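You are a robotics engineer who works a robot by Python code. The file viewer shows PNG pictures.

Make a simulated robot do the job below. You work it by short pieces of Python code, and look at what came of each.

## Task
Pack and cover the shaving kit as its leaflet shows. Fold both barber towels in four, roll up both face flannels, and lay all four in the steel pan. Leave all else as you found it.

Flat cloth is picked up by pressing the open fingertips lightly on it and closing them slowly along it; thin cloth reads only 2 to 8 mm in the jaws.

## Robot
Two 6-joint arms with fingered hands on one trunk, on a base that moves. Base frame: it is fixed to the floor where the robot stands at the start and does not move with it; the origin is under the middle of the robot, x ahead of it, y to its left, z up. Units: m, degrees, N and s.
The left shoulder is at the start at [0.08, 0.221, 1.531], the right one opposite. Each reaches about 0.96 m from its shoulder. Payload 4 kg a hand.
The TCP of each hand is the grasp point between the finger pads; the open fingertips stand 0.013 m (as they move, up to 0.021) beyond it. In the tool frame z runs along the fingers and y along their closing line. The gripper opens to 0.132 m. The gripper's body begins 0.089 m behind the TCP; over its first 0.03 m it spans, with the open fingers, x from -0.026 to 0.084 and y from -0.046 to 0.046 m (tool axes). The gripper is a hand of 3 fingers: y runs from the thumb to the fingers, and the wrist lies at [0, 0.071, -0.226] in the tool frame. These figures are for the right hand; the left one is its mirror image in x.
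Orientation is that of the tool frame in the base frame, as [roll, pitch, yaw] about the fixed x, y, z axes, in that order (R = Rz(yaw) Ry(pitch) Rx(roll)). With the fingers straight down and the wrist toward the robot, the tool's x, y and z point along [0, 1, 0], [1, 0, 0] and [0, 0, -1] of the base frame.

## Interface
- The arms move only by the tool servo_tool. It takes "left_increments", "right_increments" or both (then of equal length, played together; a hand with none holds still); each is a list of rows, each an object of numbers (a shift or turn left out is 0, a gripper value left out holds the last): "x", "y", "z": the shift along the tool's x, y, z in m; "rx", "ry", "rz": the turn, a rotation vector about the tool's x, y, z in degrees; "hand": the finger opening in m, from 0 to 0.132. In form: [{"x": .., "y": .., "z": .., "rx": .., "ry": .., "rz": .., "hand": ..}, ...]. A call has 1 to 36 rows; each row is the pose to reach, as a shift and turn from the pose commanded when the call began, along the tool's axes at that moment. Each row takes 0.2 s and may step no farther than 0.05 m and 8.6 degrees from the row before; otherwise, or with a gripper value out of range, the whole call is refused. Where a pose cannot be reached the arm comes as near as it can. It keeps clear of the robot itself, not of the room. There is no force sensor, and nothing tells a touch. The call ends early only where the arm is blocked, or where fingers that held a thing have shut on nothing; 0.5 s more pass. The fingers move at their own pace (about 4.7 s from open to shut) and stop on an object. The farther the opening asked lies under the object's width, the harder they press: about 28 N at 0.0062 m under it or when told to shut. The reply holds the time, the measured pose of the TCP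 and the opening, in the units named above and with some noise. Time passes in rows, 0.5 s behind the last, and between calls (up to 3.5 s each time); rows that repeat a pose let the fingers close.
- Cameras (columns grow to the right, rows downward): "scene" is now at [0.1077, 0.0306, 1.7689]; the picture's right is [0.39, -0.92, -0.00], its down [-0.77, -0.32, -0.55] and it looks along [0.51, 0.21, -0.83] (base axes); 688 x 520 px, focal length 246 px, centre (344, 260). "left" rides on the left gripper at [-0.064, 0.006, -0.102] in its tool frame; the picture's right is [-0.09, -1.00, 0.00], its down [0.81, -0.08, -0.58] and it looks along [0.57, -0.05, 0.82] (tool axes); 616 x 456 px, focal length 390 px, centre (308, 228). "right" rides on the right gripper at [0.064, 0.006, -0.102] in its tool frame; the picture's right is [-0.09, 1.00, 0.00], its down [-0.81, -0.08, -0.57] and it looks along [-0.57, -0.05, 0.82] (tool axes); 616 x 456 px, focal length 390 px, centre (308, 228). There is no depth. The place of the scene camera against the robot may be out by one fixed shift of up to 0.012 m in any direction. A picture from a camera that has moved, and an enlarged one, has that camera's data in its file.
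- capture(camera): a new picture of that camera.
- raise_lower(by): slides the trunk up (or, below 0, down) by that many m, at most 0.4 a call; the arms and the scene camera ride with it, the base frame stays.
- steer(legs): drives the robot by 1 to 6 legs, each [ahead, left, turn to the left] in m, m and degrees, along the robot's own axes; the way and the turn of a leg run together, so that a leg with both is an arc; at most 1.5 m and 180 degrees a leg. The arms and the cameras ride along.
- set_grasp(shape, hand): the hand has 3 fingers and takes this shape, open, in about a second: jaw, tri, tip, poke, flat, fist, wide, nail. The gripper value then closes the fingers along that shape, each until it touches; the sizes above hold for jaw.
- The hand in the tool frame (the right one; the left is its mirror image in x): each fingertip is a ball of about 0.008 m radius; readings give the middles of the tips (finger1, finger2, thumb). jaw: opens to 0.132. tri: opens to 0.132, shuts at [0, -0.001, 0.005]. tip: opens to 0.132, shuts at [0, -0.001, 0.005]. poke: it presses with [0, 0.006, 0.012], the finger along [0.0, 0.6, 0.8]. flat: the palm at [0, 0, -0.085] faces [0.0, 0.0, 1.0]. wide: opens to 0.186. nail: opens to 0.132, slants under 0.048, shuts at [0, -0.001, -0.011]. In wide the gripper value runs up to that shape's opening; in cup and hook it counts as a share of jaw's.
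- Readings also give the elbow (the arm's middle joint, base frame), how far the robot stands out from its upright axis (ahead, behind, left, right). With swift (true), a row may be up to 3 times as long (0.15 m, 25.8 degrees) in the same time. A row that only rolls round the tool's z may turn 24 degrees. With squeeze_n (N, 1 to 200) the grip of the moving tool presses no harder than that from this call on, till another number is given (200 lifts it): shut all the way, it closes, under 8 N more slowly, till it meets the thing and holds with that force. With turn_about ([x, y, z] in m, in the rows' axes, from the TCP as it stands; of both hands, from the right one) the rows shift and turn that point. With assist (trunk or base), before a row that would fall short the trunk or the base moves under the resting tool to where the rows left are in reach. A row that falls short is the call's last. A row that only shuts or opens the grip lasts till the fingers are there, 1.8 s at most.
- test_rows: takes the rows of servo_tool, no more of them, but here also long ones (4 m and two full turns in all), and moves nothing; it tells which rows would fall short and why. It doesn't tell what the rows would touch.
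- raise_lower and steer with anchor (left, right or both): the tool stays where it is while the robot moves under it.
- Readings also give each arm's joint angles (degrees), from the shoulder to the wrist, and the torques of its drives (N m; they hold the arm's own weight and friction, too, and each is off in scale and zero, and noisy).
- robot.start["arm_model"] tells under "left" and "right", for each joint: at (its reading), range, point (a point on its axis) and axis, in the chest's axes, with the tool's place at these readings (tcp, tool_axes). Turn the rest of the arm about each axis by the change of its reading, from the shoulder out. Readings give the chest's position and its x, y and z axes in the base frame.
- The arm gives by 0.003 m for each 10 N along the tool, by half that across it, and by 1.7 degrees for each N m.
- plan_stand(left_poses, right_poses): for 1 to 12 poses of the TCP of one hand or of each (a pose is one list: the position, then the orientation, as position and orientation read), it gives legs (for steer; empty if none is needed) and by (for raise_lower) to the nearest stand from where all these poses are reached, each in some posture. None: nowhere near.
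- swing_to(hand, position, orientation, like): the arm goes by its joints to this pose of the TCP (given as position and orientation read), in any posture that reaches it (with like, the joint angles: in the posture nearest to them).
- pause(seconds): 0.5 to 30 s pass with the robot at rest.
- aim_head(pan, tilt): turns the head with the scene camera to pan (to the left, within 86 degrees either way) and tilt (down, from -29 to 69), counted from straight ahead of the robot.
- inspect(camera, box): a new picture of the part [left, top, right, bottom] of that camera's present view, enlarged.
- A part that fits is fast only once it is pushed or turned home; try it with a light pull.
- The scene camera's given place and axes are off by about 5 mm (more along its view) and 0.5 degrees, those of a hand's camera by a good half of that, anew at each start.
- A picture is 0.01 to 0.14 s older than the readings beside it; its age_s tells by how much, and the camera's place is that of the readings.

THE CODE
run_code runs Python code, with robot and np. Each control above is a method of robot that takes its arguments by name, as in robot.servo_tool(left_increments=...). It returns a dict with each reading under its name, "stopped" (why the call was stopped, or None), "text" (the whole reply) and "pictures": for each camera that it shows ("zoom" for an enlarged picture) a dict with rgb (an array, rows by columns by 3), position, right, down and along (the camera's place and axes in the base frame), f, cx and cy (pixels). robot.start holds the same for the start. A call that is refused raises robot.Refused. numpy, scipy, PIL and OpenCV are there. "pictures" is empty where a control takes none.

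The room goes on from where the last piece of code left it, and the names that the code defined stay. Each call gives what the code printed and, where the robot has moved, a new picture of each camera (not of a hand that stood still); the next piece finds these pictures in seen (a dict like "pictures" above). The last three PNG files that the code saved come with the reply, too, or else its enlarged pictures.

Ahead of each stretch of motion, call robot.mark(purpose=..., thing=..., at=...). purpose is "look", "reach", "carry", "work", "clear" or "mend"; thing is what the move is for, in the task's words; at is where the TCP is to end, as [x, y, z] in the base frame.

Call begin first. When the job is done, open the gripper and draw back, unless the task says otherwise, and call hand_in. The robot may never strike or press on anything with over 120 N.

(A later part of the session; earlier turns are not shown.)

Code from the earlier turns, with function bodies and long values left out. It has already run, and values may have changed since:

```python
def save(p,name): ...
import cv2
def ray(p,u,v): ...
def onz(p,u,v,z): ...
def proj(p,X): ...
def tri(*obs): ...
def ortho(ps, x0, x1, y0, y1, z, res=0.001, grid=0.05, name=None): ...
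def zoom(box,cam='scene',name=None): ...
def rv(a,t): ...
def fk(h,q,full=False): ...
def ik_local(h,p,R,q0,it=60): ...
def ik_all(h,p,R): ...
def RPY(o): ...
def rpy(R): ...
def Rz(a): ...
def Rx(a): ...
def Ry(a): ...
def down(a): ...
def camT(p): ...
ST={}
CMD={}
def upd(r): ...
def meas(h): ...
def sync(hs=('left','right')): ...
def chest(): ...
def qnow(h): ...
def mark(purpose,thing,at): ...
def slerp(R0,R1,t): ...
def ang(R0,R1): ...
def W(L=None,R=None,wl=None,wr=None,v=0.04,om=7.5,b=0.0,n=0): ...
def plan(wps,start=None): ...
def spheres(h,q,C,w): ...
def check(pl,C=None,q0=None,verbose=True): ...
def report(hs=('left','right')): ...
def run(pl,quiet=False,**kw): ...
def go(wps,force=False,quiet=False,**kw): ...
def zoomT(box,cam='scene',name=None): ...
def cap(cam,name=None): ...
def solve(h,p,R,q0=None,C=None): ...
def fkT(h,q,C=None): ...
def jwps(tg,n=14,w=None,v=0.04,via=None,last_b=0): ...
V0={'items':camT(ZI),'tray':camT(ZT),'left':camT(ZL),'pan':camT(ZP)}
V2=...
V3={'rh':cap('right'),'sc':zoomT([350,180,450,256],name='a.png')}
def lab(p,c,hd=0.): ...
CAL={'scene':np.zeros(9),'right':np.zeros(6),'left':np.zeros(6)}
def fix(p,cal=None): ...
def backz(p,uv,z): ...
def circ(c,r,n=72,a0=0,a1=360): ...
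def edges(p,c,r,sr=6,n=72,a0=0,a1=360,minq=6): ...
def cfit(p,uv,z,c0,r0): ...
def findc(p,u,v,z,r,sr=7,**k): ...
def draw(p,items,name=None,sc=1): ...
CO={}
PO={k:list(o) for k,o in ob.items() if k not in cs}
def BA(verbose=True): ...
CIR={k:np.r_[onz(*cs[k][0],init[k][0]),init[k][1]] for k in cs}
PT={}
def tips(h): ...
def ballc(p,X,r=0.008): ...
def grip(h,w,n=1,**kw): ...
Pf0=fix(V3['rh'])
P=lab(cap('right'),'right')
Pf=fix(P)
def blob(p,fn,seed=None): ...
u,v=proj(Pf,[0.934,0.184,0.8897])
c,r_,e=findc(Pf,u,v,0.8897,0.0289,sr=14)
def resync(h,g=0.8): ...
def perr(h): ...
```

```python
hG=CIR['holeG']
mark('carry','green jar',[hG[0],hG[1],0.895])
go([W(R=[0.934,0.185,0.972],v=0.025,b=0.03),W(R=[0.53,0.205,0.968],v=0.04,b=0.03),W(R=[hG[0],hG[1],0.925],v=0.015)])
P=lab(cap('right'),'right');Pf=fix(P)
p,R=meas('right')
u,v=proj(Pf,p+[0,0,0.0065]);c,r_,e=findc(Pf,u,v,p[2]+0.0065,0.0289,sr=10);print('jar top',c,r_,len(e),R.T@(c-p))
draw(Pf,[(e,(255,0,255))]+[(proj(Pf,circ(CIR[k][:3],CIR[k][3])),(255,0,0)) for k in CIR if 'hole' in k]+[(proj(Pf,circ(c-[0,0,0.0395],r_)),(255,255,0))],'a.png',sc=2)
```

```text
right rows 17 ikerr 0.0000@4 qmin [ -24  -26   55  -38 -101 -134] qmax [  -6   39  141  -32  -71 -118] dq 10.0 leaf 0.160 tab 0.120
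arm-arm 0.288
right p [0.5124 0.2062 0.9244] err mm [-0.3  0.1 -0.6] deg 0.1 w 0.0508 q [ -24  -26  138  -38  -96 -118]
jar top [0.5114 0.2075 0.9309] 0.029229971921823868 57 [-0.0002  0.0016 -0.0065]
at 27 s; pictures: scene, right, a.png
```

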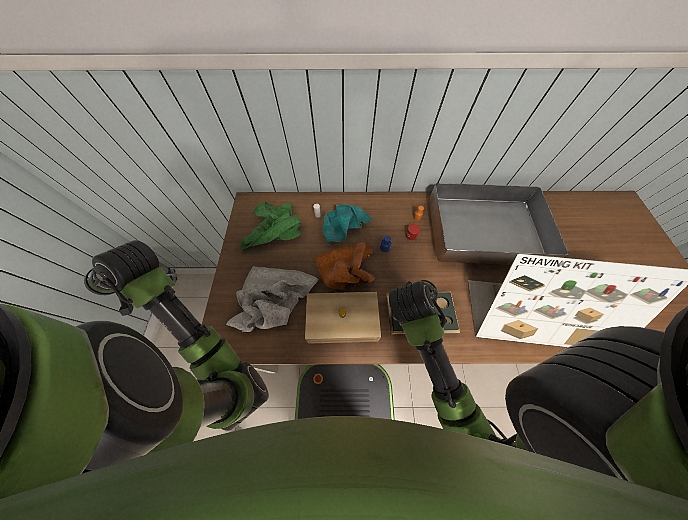

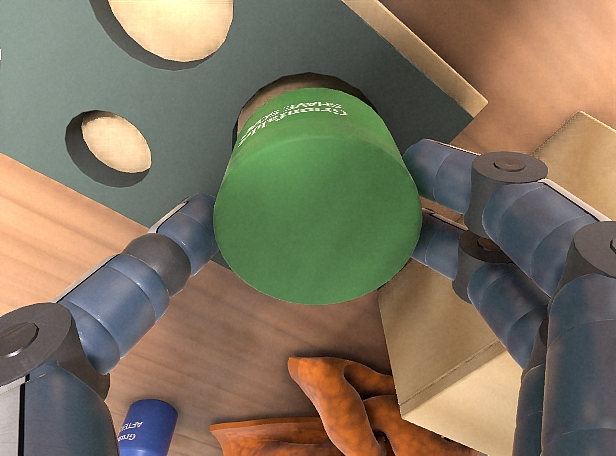

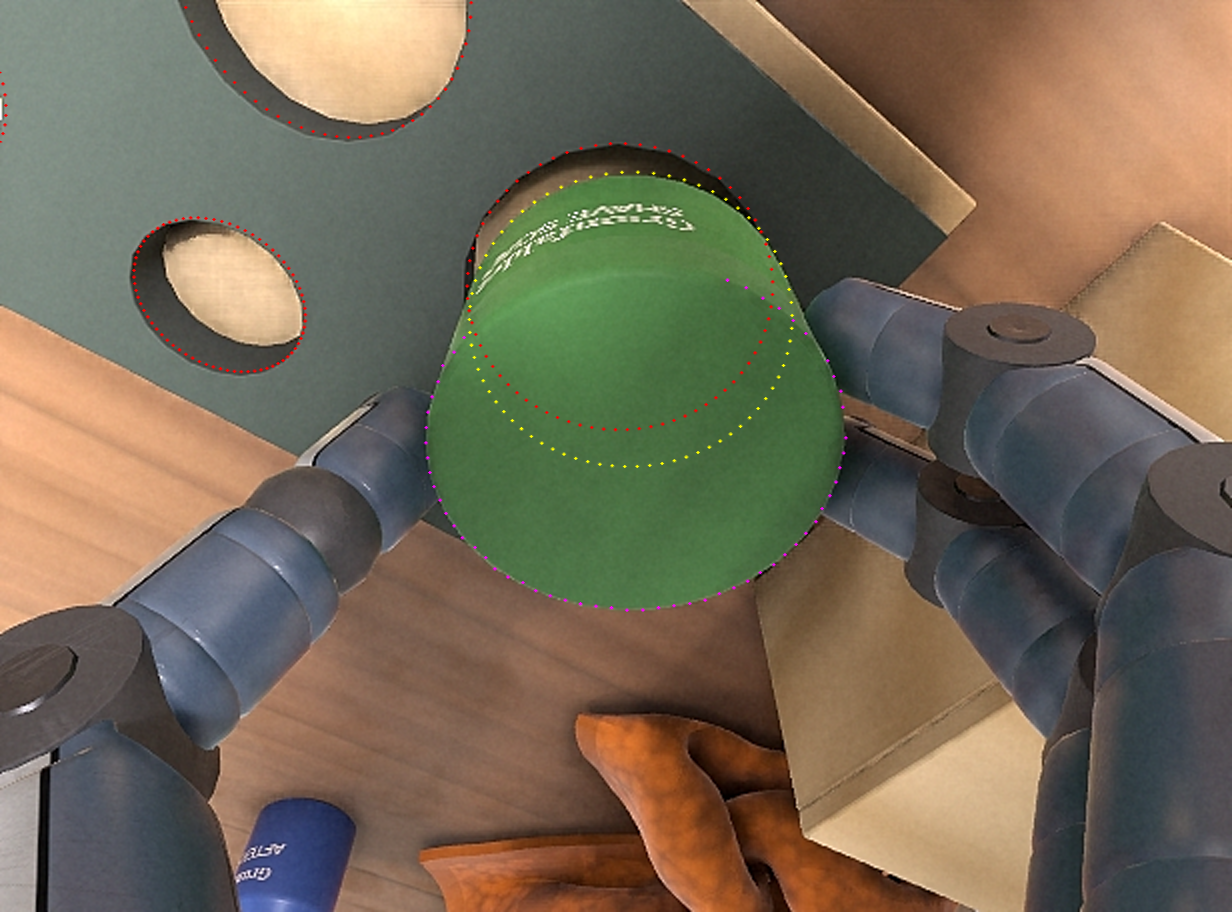

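```python
off=c-p;resync('right')
t=np.array([hG[0]-off[0],hG[1]-off[1],0.8938])
mark('carry','green jar',t)
go([W(R=t+[0,0,0.02],v=0.008),W(R=t,v=0.005)],quiet=True);report(['right'])
```

```text
right p [0.5139 0.205  0.895 ] err mm [0.3 0.3 1.2] deg 0.1 w 0.0508 q [ -23  -27  134  -37  -91 -115]
at 28 s; pictures: scene, right
```

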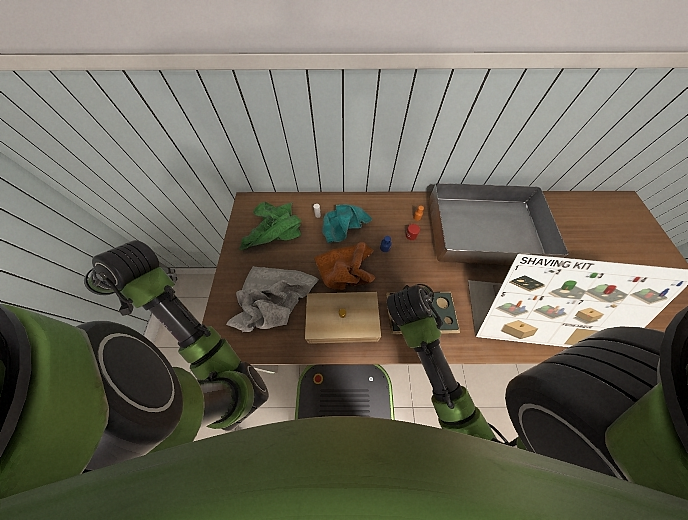

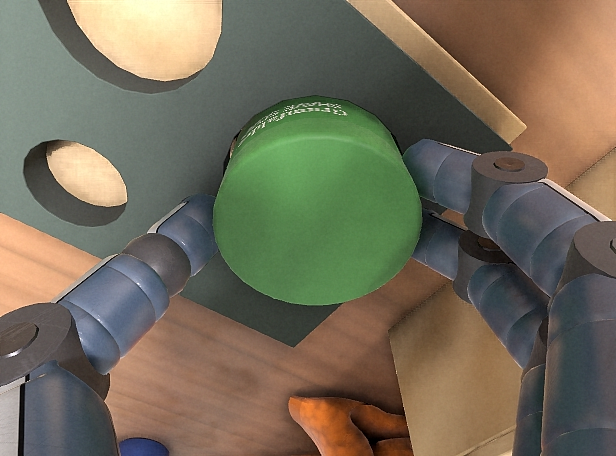

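```python
mark('clear','green jar',t+[0,0,0.05])
grip('right',0.072)
g=CIR['red']
mark('reach','red jar',[g[0],g[1],g[2]-0.008])
go([W(R=t+[0,0,0.065],v=0.025,b=0.025),W(R=([0.80,0.145,0.965],down(145)),b=0.03),W(R=[g[0],g[1],g[2]+0.03],v=0.02,wr=0.078)])
def look(h,name,guess,r,sr=12,**k):
    Pf=fix(lab(cap(h),h));u,v=proj(Pf,guess);c,r_,e=findc(Pf,u,v,guess[2],r,sr=sr,**k)
    print(name,c,round(r_,4),len(e),'shift',((c-guess)*1000).round(1));look.P=Pf;look.e=e;look.r=r_
    return c
c=look('right','red',g[:3],g[3]);draw(look.P,[(look.e,(255,0,255))],'a.png')
```

```text
right rows 13 ikerr 0.0000@4 qmin [ -23  -26   91  -38  -99 -148] qmax [  -1   19  140  -22  -77 -118] dq 7.0 leaf 0.130 tab 0.120
arm-arm 0.291
right p [0.8261 0.1411 0.9268] err mm [ 0.4 -0.5  0.9] deg 0.3 w 0.0783 q [  -1   18   93  -22  -77 -146]
red [0.8258 0.1419 0.8959] 0.0218 71 shift [0.1 0.3 0. ]
at 33 s; pictures: scene, right, a.png
```

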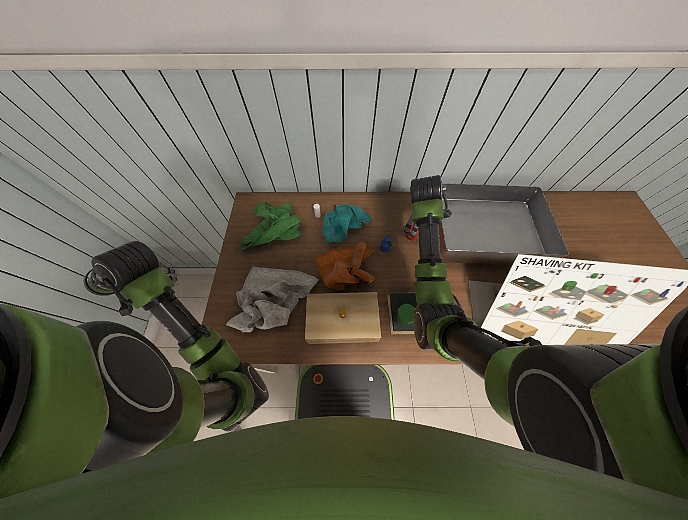

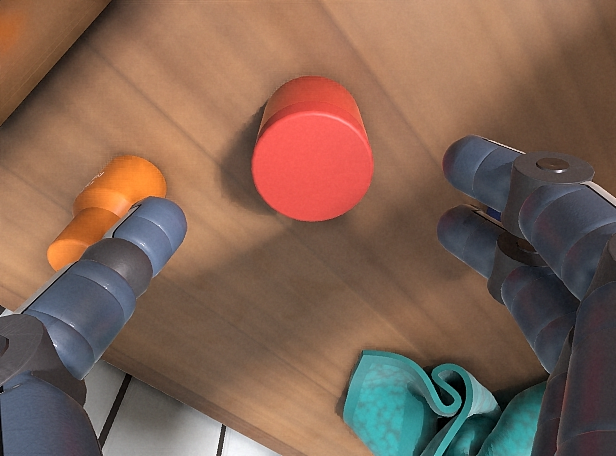

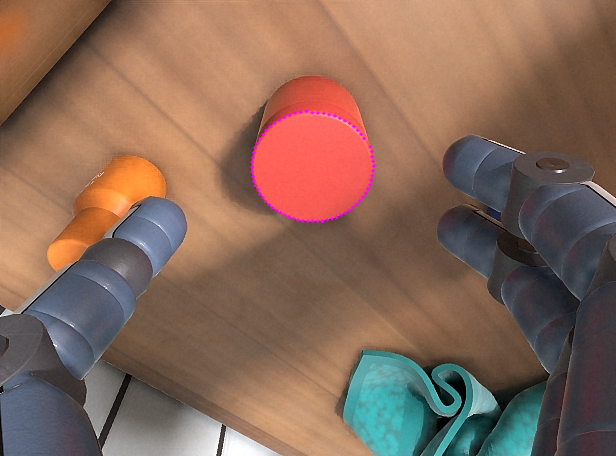

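```python
def pick(h,c,dz,wopen,wclose,n=2,sq=15):
    resync(h)
    go([W(**{h[0].upper():[c[0],c[1],c[2]-dz],'w'+h[0]:wopen},v=0.011)],quiet=True)
    if perr(h)>0.003: report([h]);print('did not arrive freely');return False
    grip(h,wclose,n=n,squeeze_n=sq);report([h]);print(ST[h+'_fingertips']);return True
def held(h,dz,r,sr=10,**k):
    p,R=meas(h);c=look(h,'held',p+[0,0,dz],r,sr=sr,**k);print('offset tool',R.T@(c-p));return c-p
def showholes(extra=[]): draw(look.P,[(look.e,(255,0,255))]+[(proj(look.P,circ(CIR[k][:3],CIR[k][3])),(255,0,0)) for k in CIR if 'hole' in k]+extra,'a.png',sc=2)
if pick('right',c,0.008,0.07,0.03) and ST['right_gripper_width']>0.033:
    hR=CIR['holeR'];mark('carry','red jar',[hR[0],hR[1],0.899])
    go([W(R=[c[0]-0.005,c[1],0.945],v=0.025,b=0.03),W(R=[hR[0]+0.02,hR[1],0.942],v=0.04,b=0.02),W(R=[hR[0],hR[1],0.927],v=0.012)])
    off=held('right',0.008,0.0218);p=meas('right')[0];showholes([(proj(look.P,circ(p+off-[0,0,0.046],0.0218)),(255,255,0))])
```

```text
right p [0.8259 0.1419 0.8876] err mm [ 0.1 -0.  -0.3] deg 0.2 w 0.037 q [  -1   17   88  -23  -72 -144]
[[0.0114, 0.0266, 0.0046], [-0.012, 0.0255, 0.0049], [0.0009, -0.026, 0.0029]]
right rows 12 ikerr 0.0000@8 qmin [  -1  -34   91  -23  -85 -150] qmax [   1   18  143  -22  -75 -145] dq 7.0 leaf 0.087 tab 0.120
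arm-arm 0.315
right p [0.4969 0.1361 0.9275] err mm [-0.3  0.3  0.5] deg 0.2 w 0.037 q [   0  -34  143  -22  -75 -146]
held [0.4957 0.138  0.9355] 0.0222 64 shift [-1.2  1.8  0. ]
offset tool [-0.0009  0.002  -0.008 ]
at 38 s; pictures: scene, right, a.png
```

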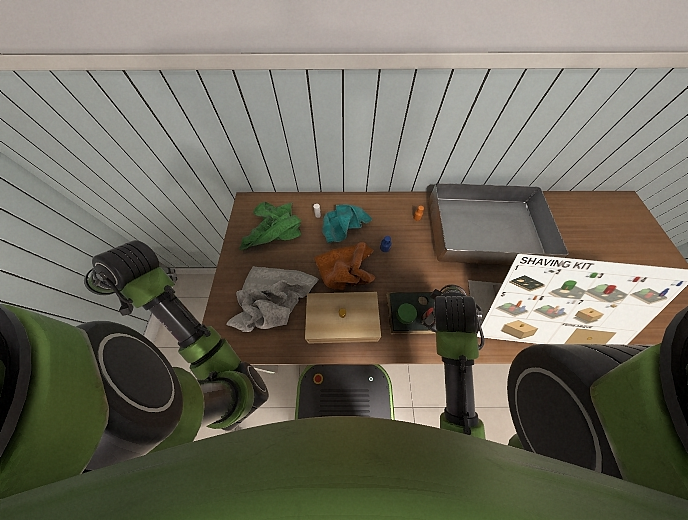

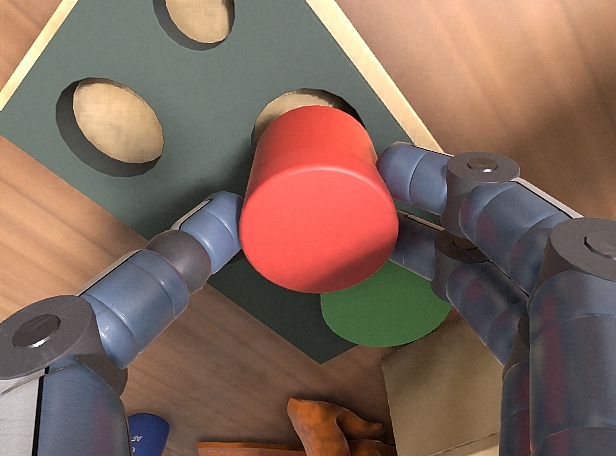

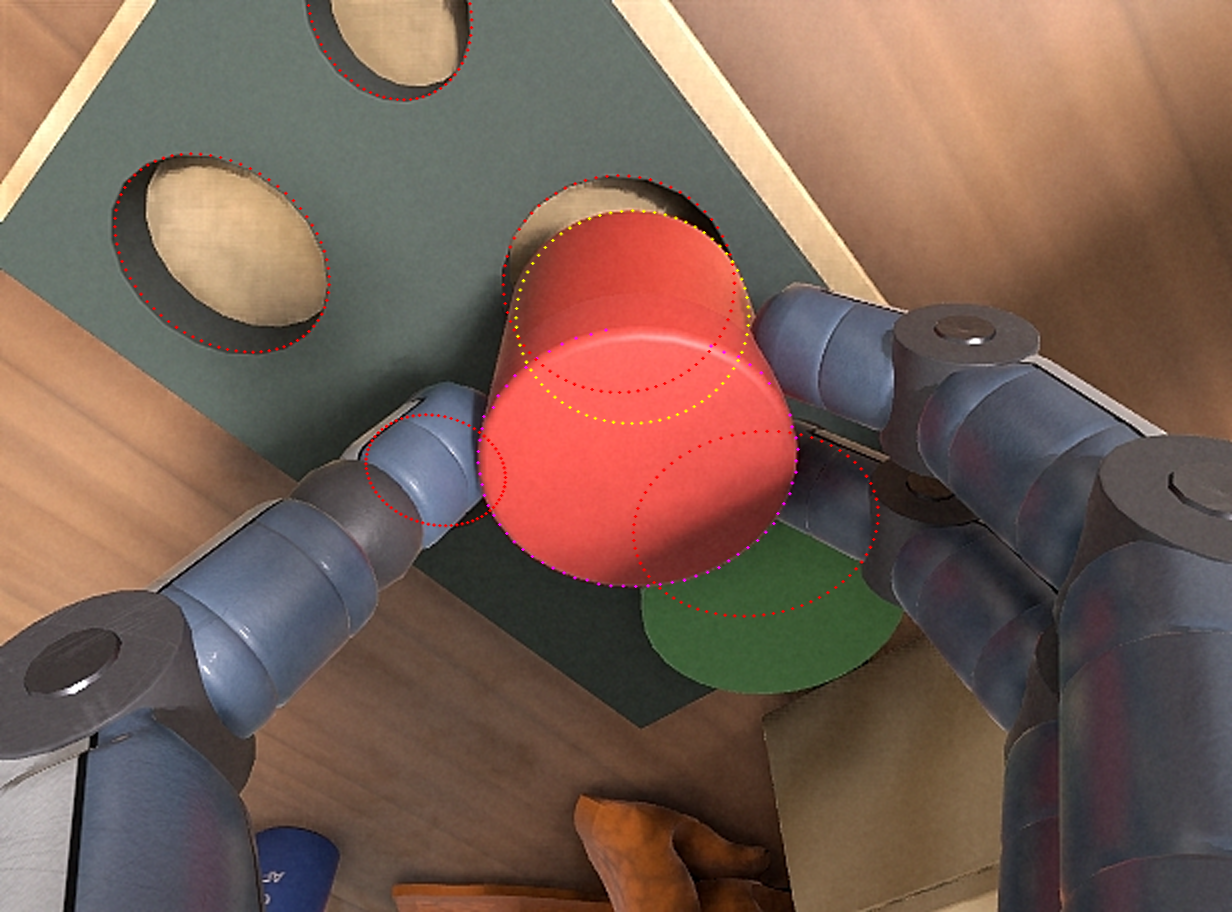

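```python
def seat(h,hole,off,z,wopen,thing):
    resync(h);t=np.array([hole[0]-off[0],hole[1]-off[1],z]);mark('carry',thing,t);k=h[0].upper()
    go([W(**{k:t+[0,0,0.021]},v=0.008),W(**{k:t},v=0.0055)],quiet=True);report([h])
    if perr(h)>0.003: print('NOT SEATED');return None
    mark('clear',thing,t+[0,0,0.05]);grip(h,wopen);return t
t=seat('right',hR,off,0.8987,0.056,'red jar')
if t is not None:
    g=CIR['blue'];mark('reach','blue bottle',[g[0],g[1],g[2]-0.006])
    go([W(R=t+[0.003,0,0.05],v=0.025,b=0.02),W(R=([0.745,0.235,0.96],down(128)),b=0.03),W(R=[g[0],g[1],g[2]+0.028],v=0.02,wr=0.06)])
    c=look('right','blue',g[:3],g[3]);draw(look.P,[(look.e,(255,0,255))],'a.png')
```

```text
right p [0.4984 0.1341 0.8992] err mm [-0.   0.1  0.5] deg 0.1 w 0.037 q [   1  -35  138  -22  -70 -145]
right rows 11 ikerr 0.0000@3 qmin [ -16  -33   98  -37  -98 -148] qmax [   1   16  144  -22  -74 -123] dq 7.0 leaf 0.113 tab 0.120
arm-arm 0.302
right p [0.7713 0.2469 0.943 ] err mm [ 0.2  0.2 -1.2] deg 0.2 w 0.0592 q [ -16   16   99  -37  -96 -122]
blue [0.7717 0.2461 0.9162] 0.0118 68 shift [ 0.6 -0.6  0. ]
at 44 s; pictures: scene, right, a.png
```

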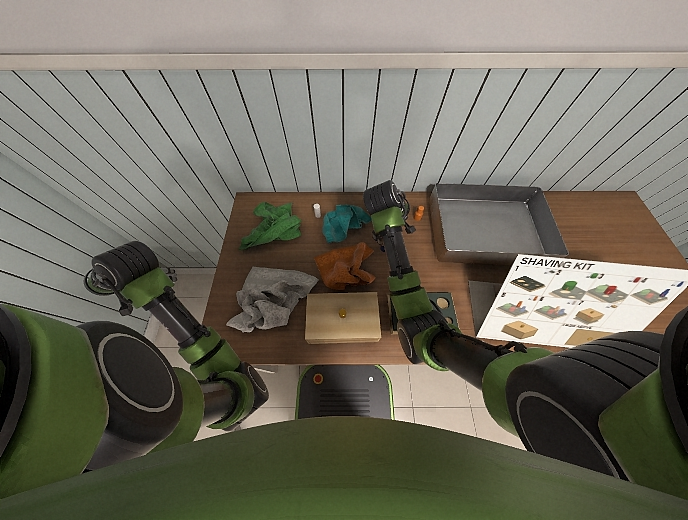

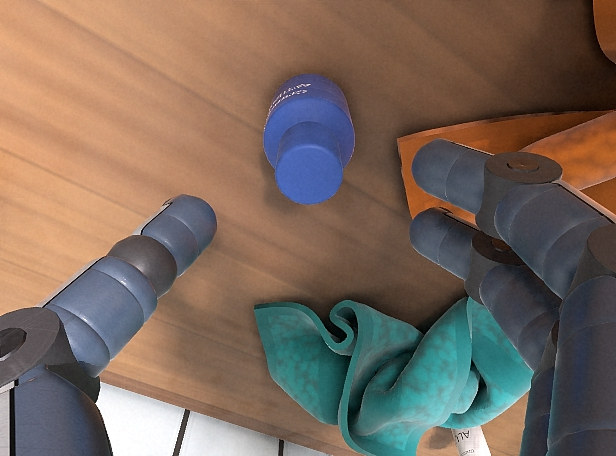

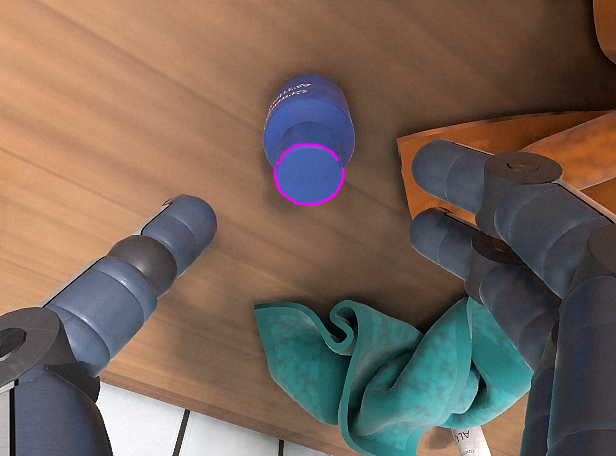

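```python
ty=CMD['right'][1][:,1]
if pick('right',c-0.003*ty,0.005,0.045,0.008,sq=12) and ST['right_gripper_width']>0.012:
    hB=CIR['holeB'];mark('carry','blue bottle',[hB[0],hB[1],0.922])
    tb=hB[:3]-0.003*ty
    go([W(R=[c[0],c[1]-0.002,0.968],v=0.025,b=0.03),W(R=[tb[0]+0.02,tb[1]+0.008,0.965],v=0.035,b=0.02),W(R=[tb[0],tb[1],0.95],v=0.012)])
    off=held('right',0.005,0.0117);p=meas('right')[0];showholes([(proj(look.P,circ(p+off-[0,0,0.066],0.0188)),(255,255,0)),(proj(look.P,circ(p+off-[0,0,0.028],0.0188)),(0,255,255))])
```

```text
right p [0.7739 0.2435 0.9106] err mm [ 0.4 -0.3 -0.6] deg 0.1 w 0.0182 q [ -15   14   95  -36  -91 -120]
[[0.012, 0.016, 0.0053], [-0.0118, 0.0162, 0.0053], [-0.0002, -0.0152, 0.0036]]
right rows 12 ikerr 0.0000@8 qmin [ -15  -18   98  -37  -99 -145] qmax [  11   16  137  -25  -87 -122] dq 6.0 leaf 0.061 tab 0.120
arm-arm 0.303
right p [0.5538 0.0778 0.9503] err mm [0.1 0.  0.3] deg 0.1 w 0.0182 q [  11  -19  138  -25  -87 -145]
held [0.5527 0.0809 0.9553] 0.0121 68 shift [-1.1  3.1  0. ]
offset tool [-0.0011  0.0031 -0.005 ]
at 49 s; pictures: scene, right, a.png
```

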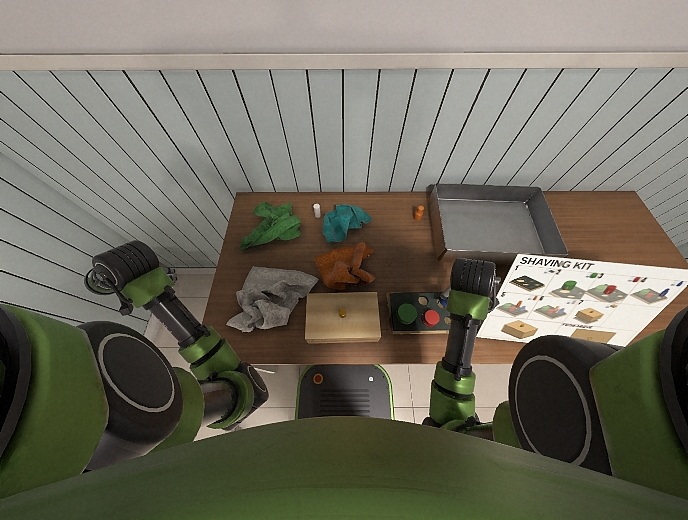

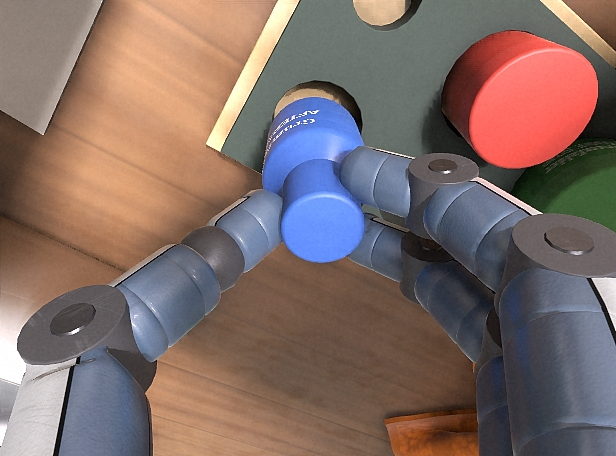

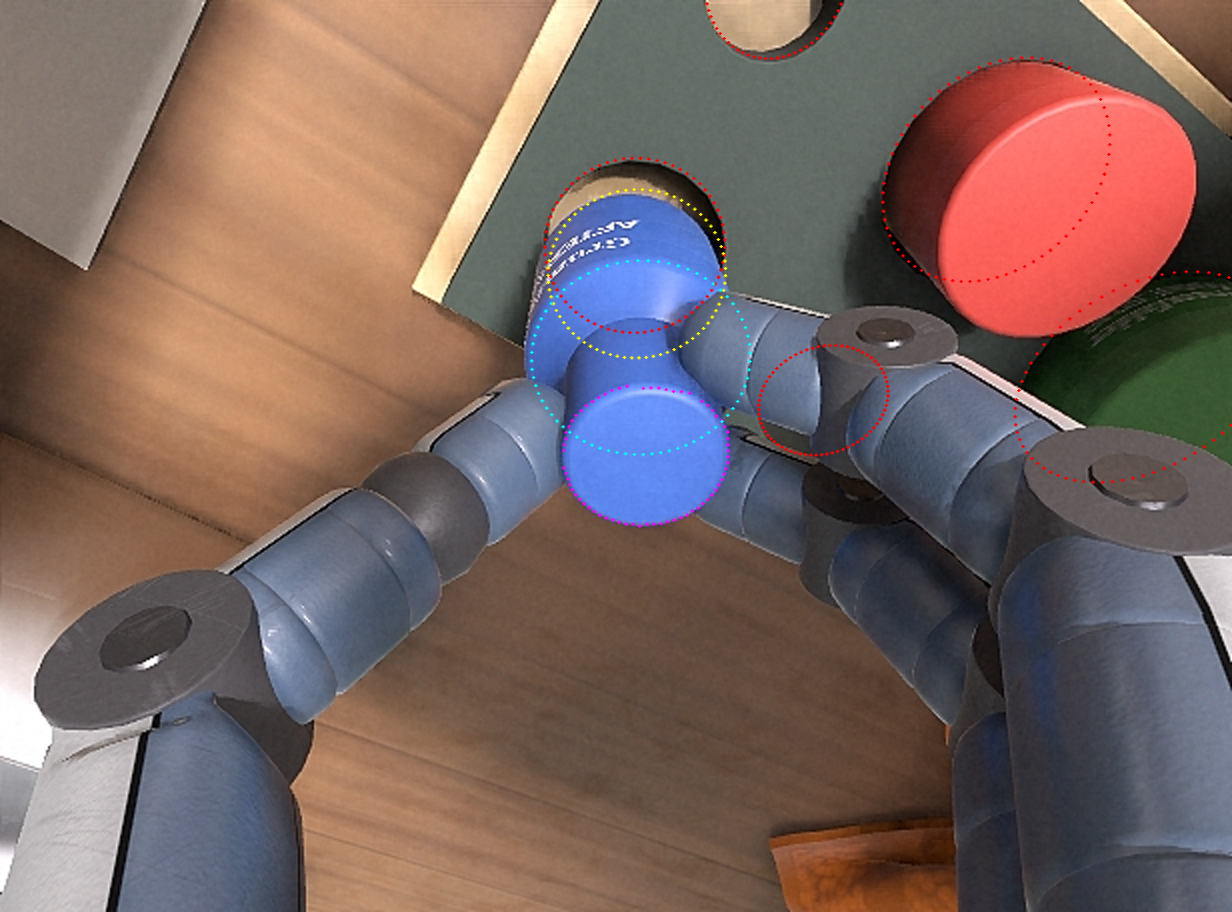

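```python
off=off+CMD['right'][1]@[-0.0008,-0.0011,0]
t=seat('right',hB,off,0.9218,0.04,'blue bottle')
if t is not None:
    g=CIR['orange'];mark('reach','orange bottle',[g[0],g[1],g[2]-0.005])
    go([W(R=t+[0,0,0.045],v=0.022,b=0.02),W(R=([0.88,0.11,0.97],down(138)),b=0.03),W(R=[g[0],g[1],g[2]+0.028],v=0.02,wr=0.056)])
    c=look('right','orange',g[:3],g[3]);draw(look.P,[(look.e,(255,0,255))],'a.png')
```

```text
right p [0.5512 0.0771 0.9222] err mm [-0.3 -0.3  0.4] deg 0.1 w 0.0182 q [  11  -21  134  -25  -82 -143]
right rows 13 ikerr 0.0000@3 qmin [   2  -19   70  -26  -92 -146] qmax [  11   34  138  -25  -73 -140] dq 8.0 leaf 0.050 tab 0.120
arm-arm 0.311
right p [0.9101 0.1068 0.9393] err mm [-0.  -0.4 -0.9] deg 0.2 w 0.0558 q [   2   33   72  -26  -73 -140]
orange [0.9106 0.1074 0.9122] 0.0103 71 shift [0.5 0.2 0. ]
at 55 s; pictures: scene, right, a.png
```

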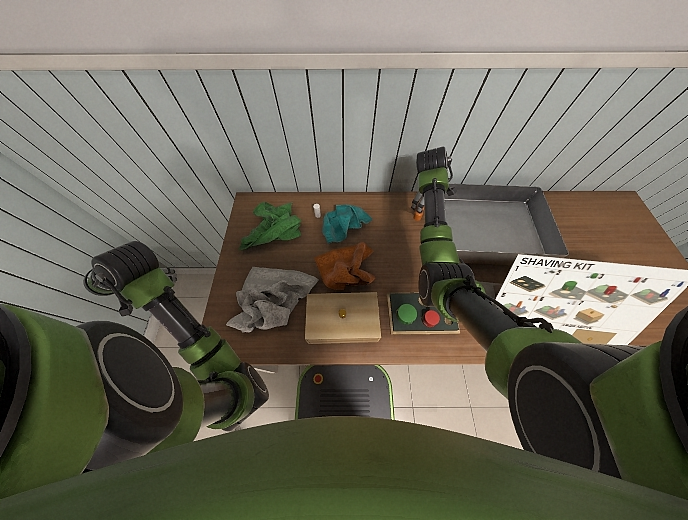

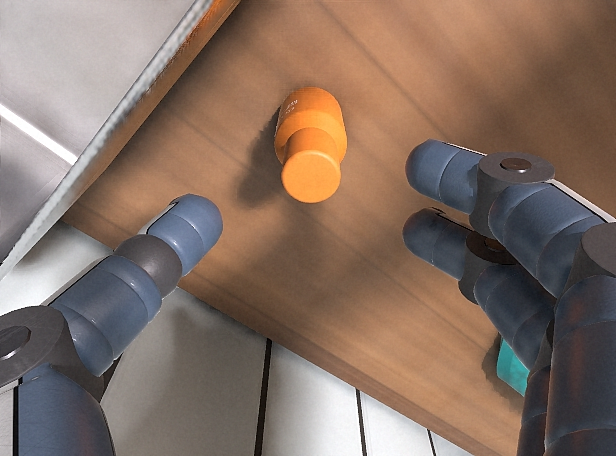

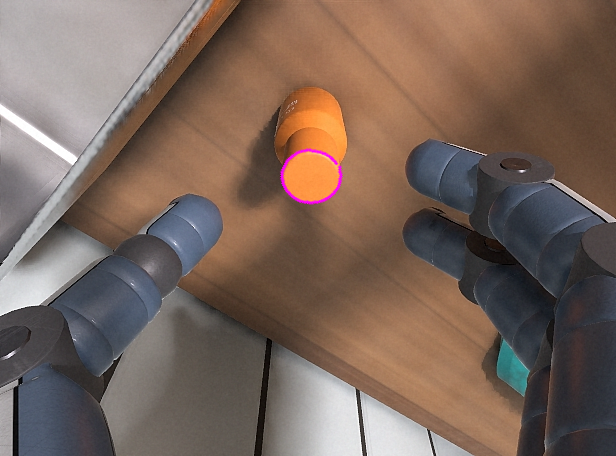

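```python
ty=CMD['right'][1][:,1]
if pick('right',c-0.003*ty,0.005,0.042,0.006,sq=12) and ST['right_gripper_width']>0.010:
    hO=CIR['holeO'];mark('carry','orange bottle',[hO[0],hO[1],0.918])
    tb=hO[:3]-0.003*ty
    go([W(R=[c[0],c[1]+0.002,0.962],v=0.025,b=0.03),W(R=[tb[0]+0.02,tb[1],0.96],v=0.04,b=0.02),W(R=[tb[0],tb[1],0.946],v=0.012)])
    off=held('right',0.005,0.0103);p=meas('right')[0];showholes([(proj(look.P,circ(p+off-[0,0,0.062],0.015)),(255,255,0)),(proj(look.P,circ(p+off-[0,0,0.028],0.015)),(0,255,255))])
```

```text
right p [0.9126 0.1056 0.9068] err mm [-0.3  0.2 -0.4] deg 0.1 w 0.015 q [   2   33   67  -26  -68 -137]
[[0.0121, 0.0136, 0.0052], [-0.0117, 0.0138, 0.0045], [0.0002, -0.0135, 0.0022]]
right rows 13 ikerr 0.0000@3 qmin [  -3  -20   69  -27  -91 -145] qmax [   2   33  137  -25  -72 -139] dq 9.0 leaf 0.090 tab 0.120
arm-arm 0.315
right p [0.5616 0.14   0.9468] err mm [ 0.1 -0.3  0.8] deg 0.1 w 0.015 q [  -3  -20  138  -27  -87 -142]
held [0.5597 0.1431 0.9518] 0.0105 69 shift [-1.9  3.1  0. ]
offset tool [-0.001   0.0035 -0.005 ]
at 61 s; pictures: scene, right, a.png
```

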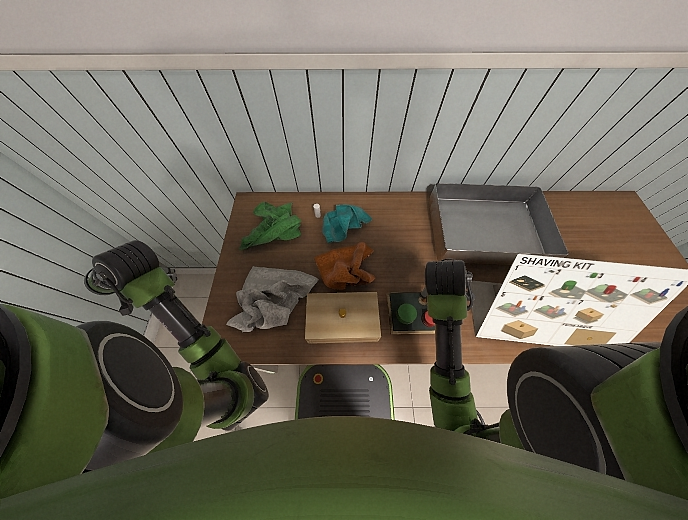

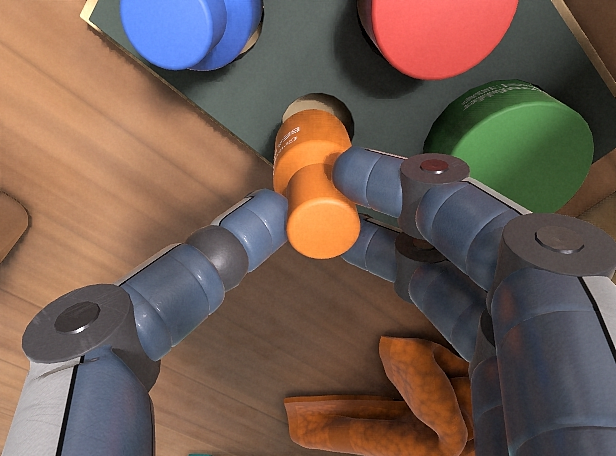

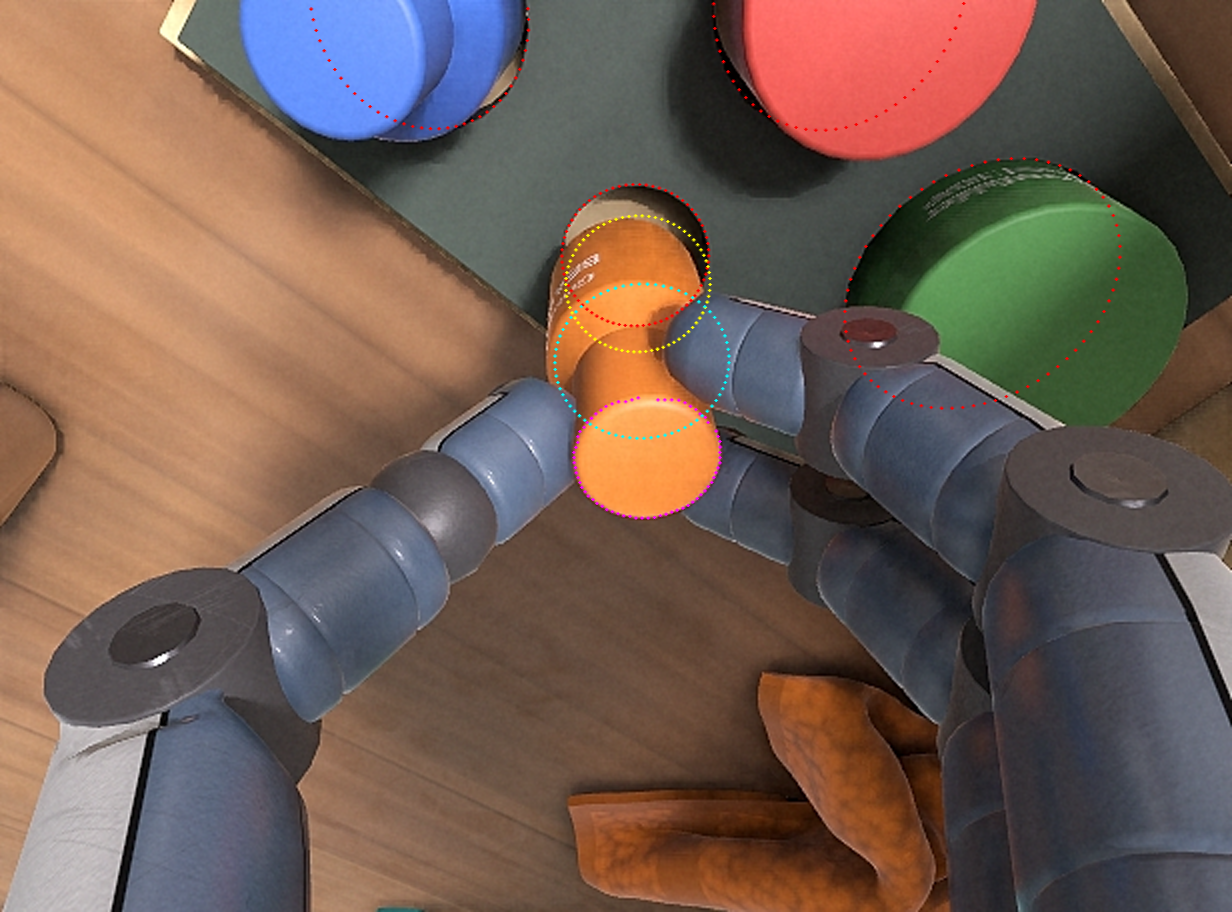

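```python
off=off+CMD['right'][1]@[-0.0006,-0.0014,0]
t=seat('right',hO,off,0.9178,0.036,'orange bottle')
def tq(h,P,R,dz=0,q0=None):
    c,Rc=chest();q,e=solve(h,P,R,q0 if q0 is not None else [0,10,100,-30,-80,-130],C=(c+[0,0,dz],Rc));return q.round().astype(int).tolist(),round(e,3)
def tilt(hd,a): return Rz(hd)@Ry(-a)@Rz(-hd)  # fingers lean toward heading hd
for a,tl in [(165,0),(165,10),(165,15),(175,10)]:
    R=tilt(a-165+27,tl)@down(a);print(a,tl,tq('right',[0.928,0.505,0.90],R),tq('right',[0.928,0.505,0.95],R),[tq('right',[0.494,0.073,z],Rz(d)@R) for d in(-35,) for z in(0.91,0.95)])
for dz in (0,0.1):
  for h,a in [('right',150),('right',160),('left',-160),('left',180)]:
    print(dz,h,a,[tq(h,P,down(a),dz) for P in([0.502,0.405,0.94],[0.502,0.405,1.03],[0.524,0.146,1.03],[0.524,0.146,0.95])])
```

```text
right p [0.5595 0.1395 0.9181] err mm [-0.2 -0.2  0.3] deg 0.1 w 0.015 q [  -3  -22  134  -27  -82 -139]
165 0 ([-31, 65, 4, -38, -46, -113], 0.017) ([-31, 59, 24, -33, -58, -123], 0.0) [([16, -31, 138, -22, -73, -147], 0.0), ([16, -29, 144, -21, -81, -150], 0.0)]
165 10 ([-31, 48, 36, -38, -50, -116], 0.0) ([-31, 46, 48, -33, -58, -123], 0.0) [([19, -38, 139, -21, -58, -142], 0.0), ([19, -37, 146, -20, -65, -145], 0.0)]
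165 15 ([-31, 42, 44, -39, -49, -114], 0.0) ([-31, 41, 55, -35, -56, -121], 0.0) [([20, -42, 139, -21, -50, -140], 0.0), ([20, -41, 146, -19, -56, -143], 0.0)]
175 10 ([-30, 45, 41, -29, -46, -130], 0.0) ([-30, 44, 52, -25, -54, -136], 0.0) [([26, -39, 140, -7, -54, -162], 0.0), ([26, -38, 146, -6, -61, -163], 0.0)]
0 right 150 [([-58, -7, 126, -43, -110, -111], 0.0), ([-59, 1, 135, -50, -115, -125], 0.049), ([-1, -19, 147, -19, -98, -158], 0.05), ([-1, -27, 143, -20, -81, -152], 0.0)]
0 right 160 [([-58, -9, 128, -40, -104, -118], 0.0), ([-58, -1, 137, -45, -115, -130], 0.014), ([2, -20, 147, -11, -95, -167], 0.056), ([2, -28, 144, -11, -77, -164], 0.0)]
0 left -160 [([-57, -11, 129, -40, -104, -118], 0.0), ([-57, -3, 139, -44, -115, -131], 0.012), ([-70, 30, 92, -45, -114, -112], 0.0), ([-70, 25, 85, -42, -106, -103], 0.0)]
0 left 180 [([-54, -14, 132, -32, -92, -134], 0.0), ([-54, -6, 142, -33, -107, -144], 0.0), ([-70, 27, 98, -38, -105, -127], 0.0), ([-70, 22, 91, -37, -95, -120], 0.0)]
0.1 right 150 [([-58, -11, 112, -40, -97, -99], 0.0), ([-58, -8, 125, -43, -109, -109], 0.0), ([-1, -29, 140, -20, -77, -151], 0.0), ([-1, -31, 128, -22, -63, -145], 0.0)]
0.1 right 160 [([-58, -13, 114, -39, -91, -106], 0.0), ([-58, -10, 126, -40, -103, -116], 0.0), ([2, -30, 141, -12, -73, -163], 0.0), ([2, -32, 128, -13, -59, -160], 0.0)]
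0.1 left -160 [([-57, -15, 115, -39, -90, -107], 0.0), ([-57, -12, 128, -40, -102, -117], 0.0), ([-70, 25, 83, -41, -104, -101], 0.0), ([-70, 24, 71, -40, -94, -93], 0.0)]
0.1 left 180 [([-55, -18, 118, -33, -77, -124], 0.0), ([-54, -15, 131, -32, -90, -133], 0.0), ([-70, 21, 89, -37, -93, -118], 0.0), ([-70, 19, 78, -37, -83, -110], 0.0)]
at 64 s; pictures: scene, right
```

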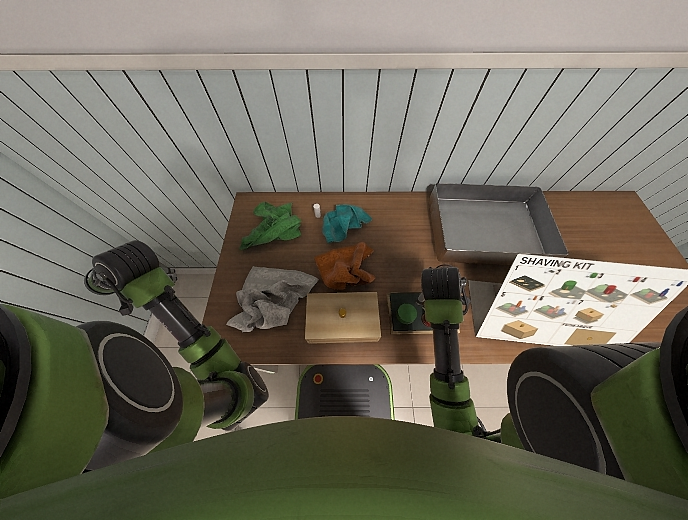

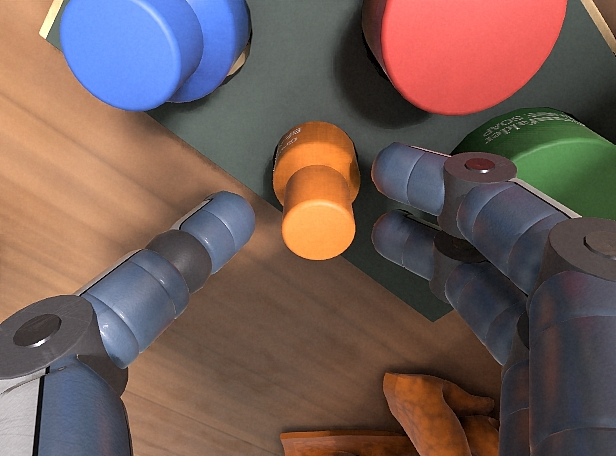

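```python
BA(False);print(PT['white'],PT['knob'])
g=PT['white'];Rw=tilt(27,9)@down(168)
mark('reach','white stick',[g[0],g[1],g[2]-0.008])
go([W(R=t+[0.002,0,0.05],v=0.022,b=0.02),W(R=([0.89,0.48,0.965],Rw),b=0.03),W(R=[g[0],g[1],g[2]+0.028],v=0.02,wr=0.056)])
c=look('right','white',g[:3],0.012);draw(look.P,[(look.e,(255,0,255))],'a.png')
```

```text
[0.9279 0.5049 0.906 ] [0.5021 0.405  0.9502]
right rows 17 ikerr 0.0001@16 qmin [ -31  -20   45  -33  -93 -143] qmax [  -3   46  138  -27  -55 -125] dq 10.0 leaf 0.105 tab 0.120
arm-arm 0.251
right p [0.9266 0.5058 0.9342] err mm [-1.3  0.9  0.2] deg 0.2 w 0.0555 q [ -31   45   48  -32  -56 -126]
white [0.9246 0.5042 0.906 ] 0.0122 69 shift [-3.3 -0.8  0. ]
at 69 s; pictures: scene, right, a.png
```

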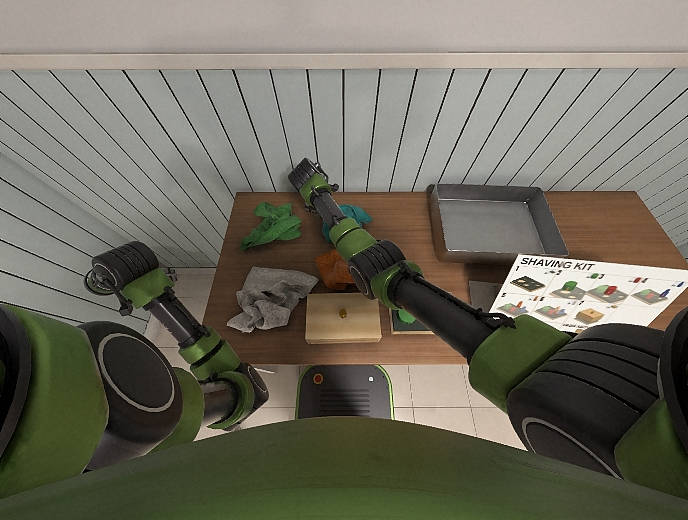

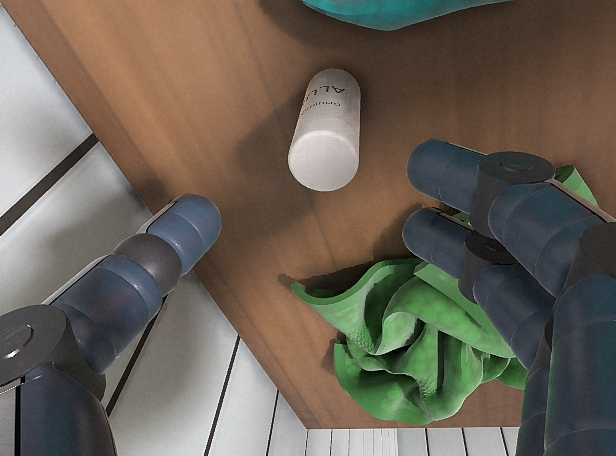

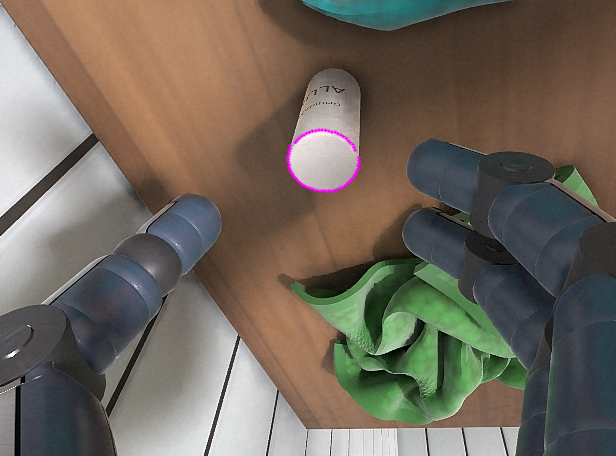

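```python
Pw=lab(cap('right'),'right')
CO['white']=[(Pw,look.e)]
for p_ in (V0['items'],V2['white']):
    pf=fix(p_);u,v=proj(pf,[0.9255,0.504,0.908]);c_,r_,e=findc(pf,u,v,0.908,0.012,sr=3);CO['white'].append((p_,e));print(c_,r_,len(e))
CIR['white']=np.array([0.925,0.504,0.908,0.012]);PO.pop('white');BA(False);print(CIR['white'],CAL)
pf=fix(Pw);g=CIR['white']
draw(pf,[(proj(pf,circ(g[:3],g[3])),(255,0,0)),(proj(pf,circ([g[0],g[1],0.85],g[3])),(255,255,0))],'a.png',sc=2)
```

```text
[0.9253 0.5037 0.908 ] 0.011917107497903732 68
[0.925  0.5039 0.908 ] 0.011941365080306285 69
[0.9242 0.5029 0.9083 0.0119] {'scene': array([-0.0029,  0.0009, -0.0036, -0.0048, -0.0014,  0.001 ,  0.0035, -0.0023, -0.0011]), 'right': array([-0.0002, -0.0028,  0.0053, -0.0009, -0.0011,  0.0007]), 'left': array([ 0., -0.,  0., -0., -0., -0.])}
at 69 s; pictures: a.png
```

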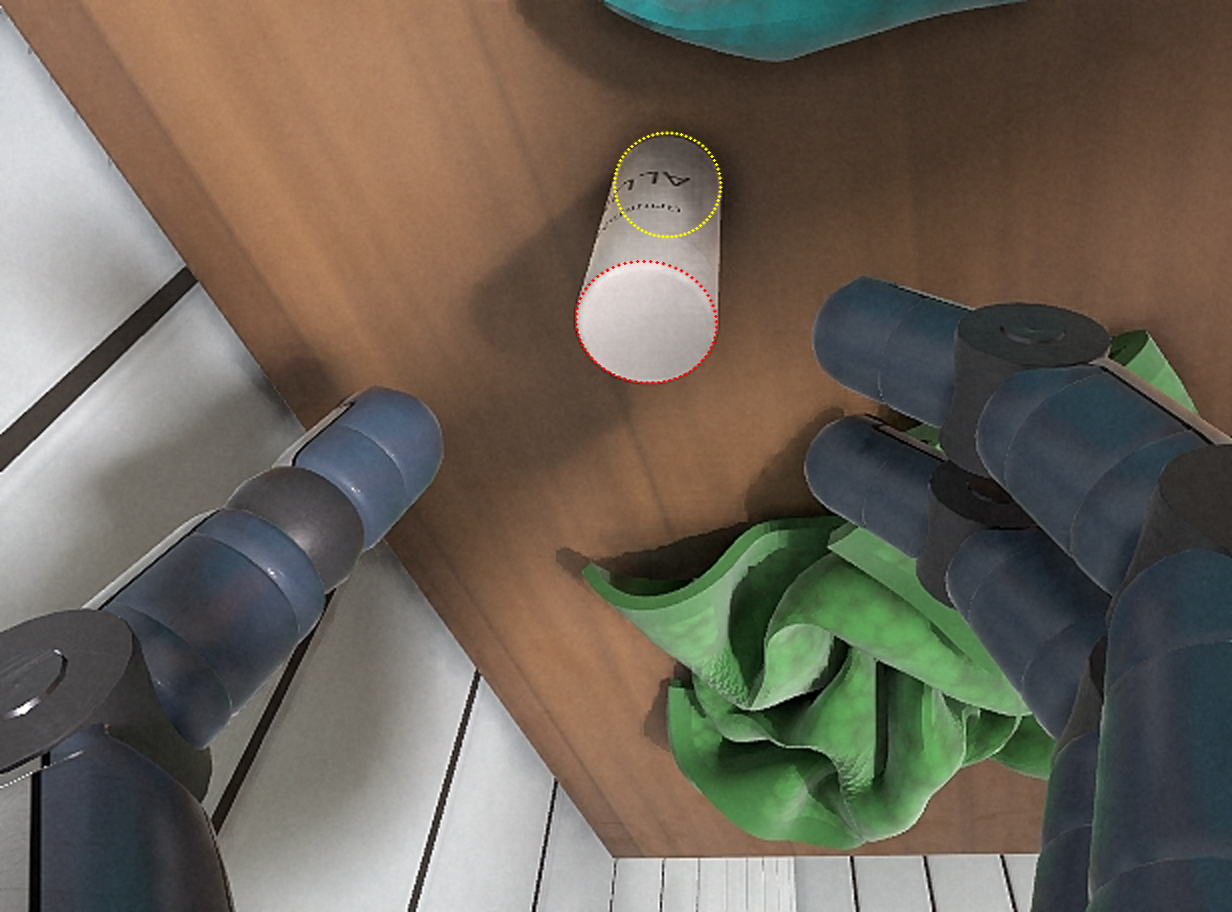

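```python
ty=CMD['right'][1][:,1].copy();ty[2]=0;tz=CMD['right'][1][:,2].copy();tz[2]=0
if pick('right',g[:3]-0.003*ty-0.004*tz,0.0065,0.044,0.008,sq=12) and ST['right_gripper_width']>0.012:
    hW=CIR['holeW'];mark('carry','white stick',[hW[0],hW[1],0.913])
    r=robot.raise_lower(by=0.10);upd(r);sync();report(['right'])
    Rp=Rz(-28)@Rw;tb=hW[:3]-Rz(-28)@(0.003*ty+0.004*tz)
    go([W(R=([tb[0]+0.012,tb[1]+0.012,0.995],Rp),v=0.04,b=0.02),W(R=[tb[0],tb[1],0.942],v=0.014)])
    off=held('right',0.0065,0.0119);p=meas('right')[0];showholes([(proj(look.P,circ(p+off-[0,0,0.058],0.0119)),(255,255,0))])
```

```text
right p [0.9259 0.5021 0.9013] err mm [-0.7  0.1 -0.5] deg 0.2 w 0.018 q [ -31   45   42  -34  -51 -122]
[[0.0115, 0.0174, 0.0042], [-0.0123, 0.0163, 0.0045], [0.0, -0.0147, 0.0028]]
right p [0.9261 0.5017 1.0011] err mm [0. 0. 0.] deg 0.0 w 0.018 q [ -31   45   42  -34  -51 -122]
right rows 19 ikerr 0.0001@14 qmin [ -30  -38   57  -32  -73 -160] qmax [  25   37  136   -9  -44 -126] dq 12.0 leaf 0.074 tab 0.160
arm-arm 0.255
right p [0.5286 0.103  0.9949] err mm [32.8 31.6 52.9] deg 1.5 w 0.0177 q [  11  -35  136  -18  -57 -147]
held [0.5276 0.1062 1.0014] 0.012 50 shift [-1.   3.2  0. ]
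offset tool [-0.0026  0.002  -0.0066]
at 77 s; pictures: scene, right, left, a.png
```

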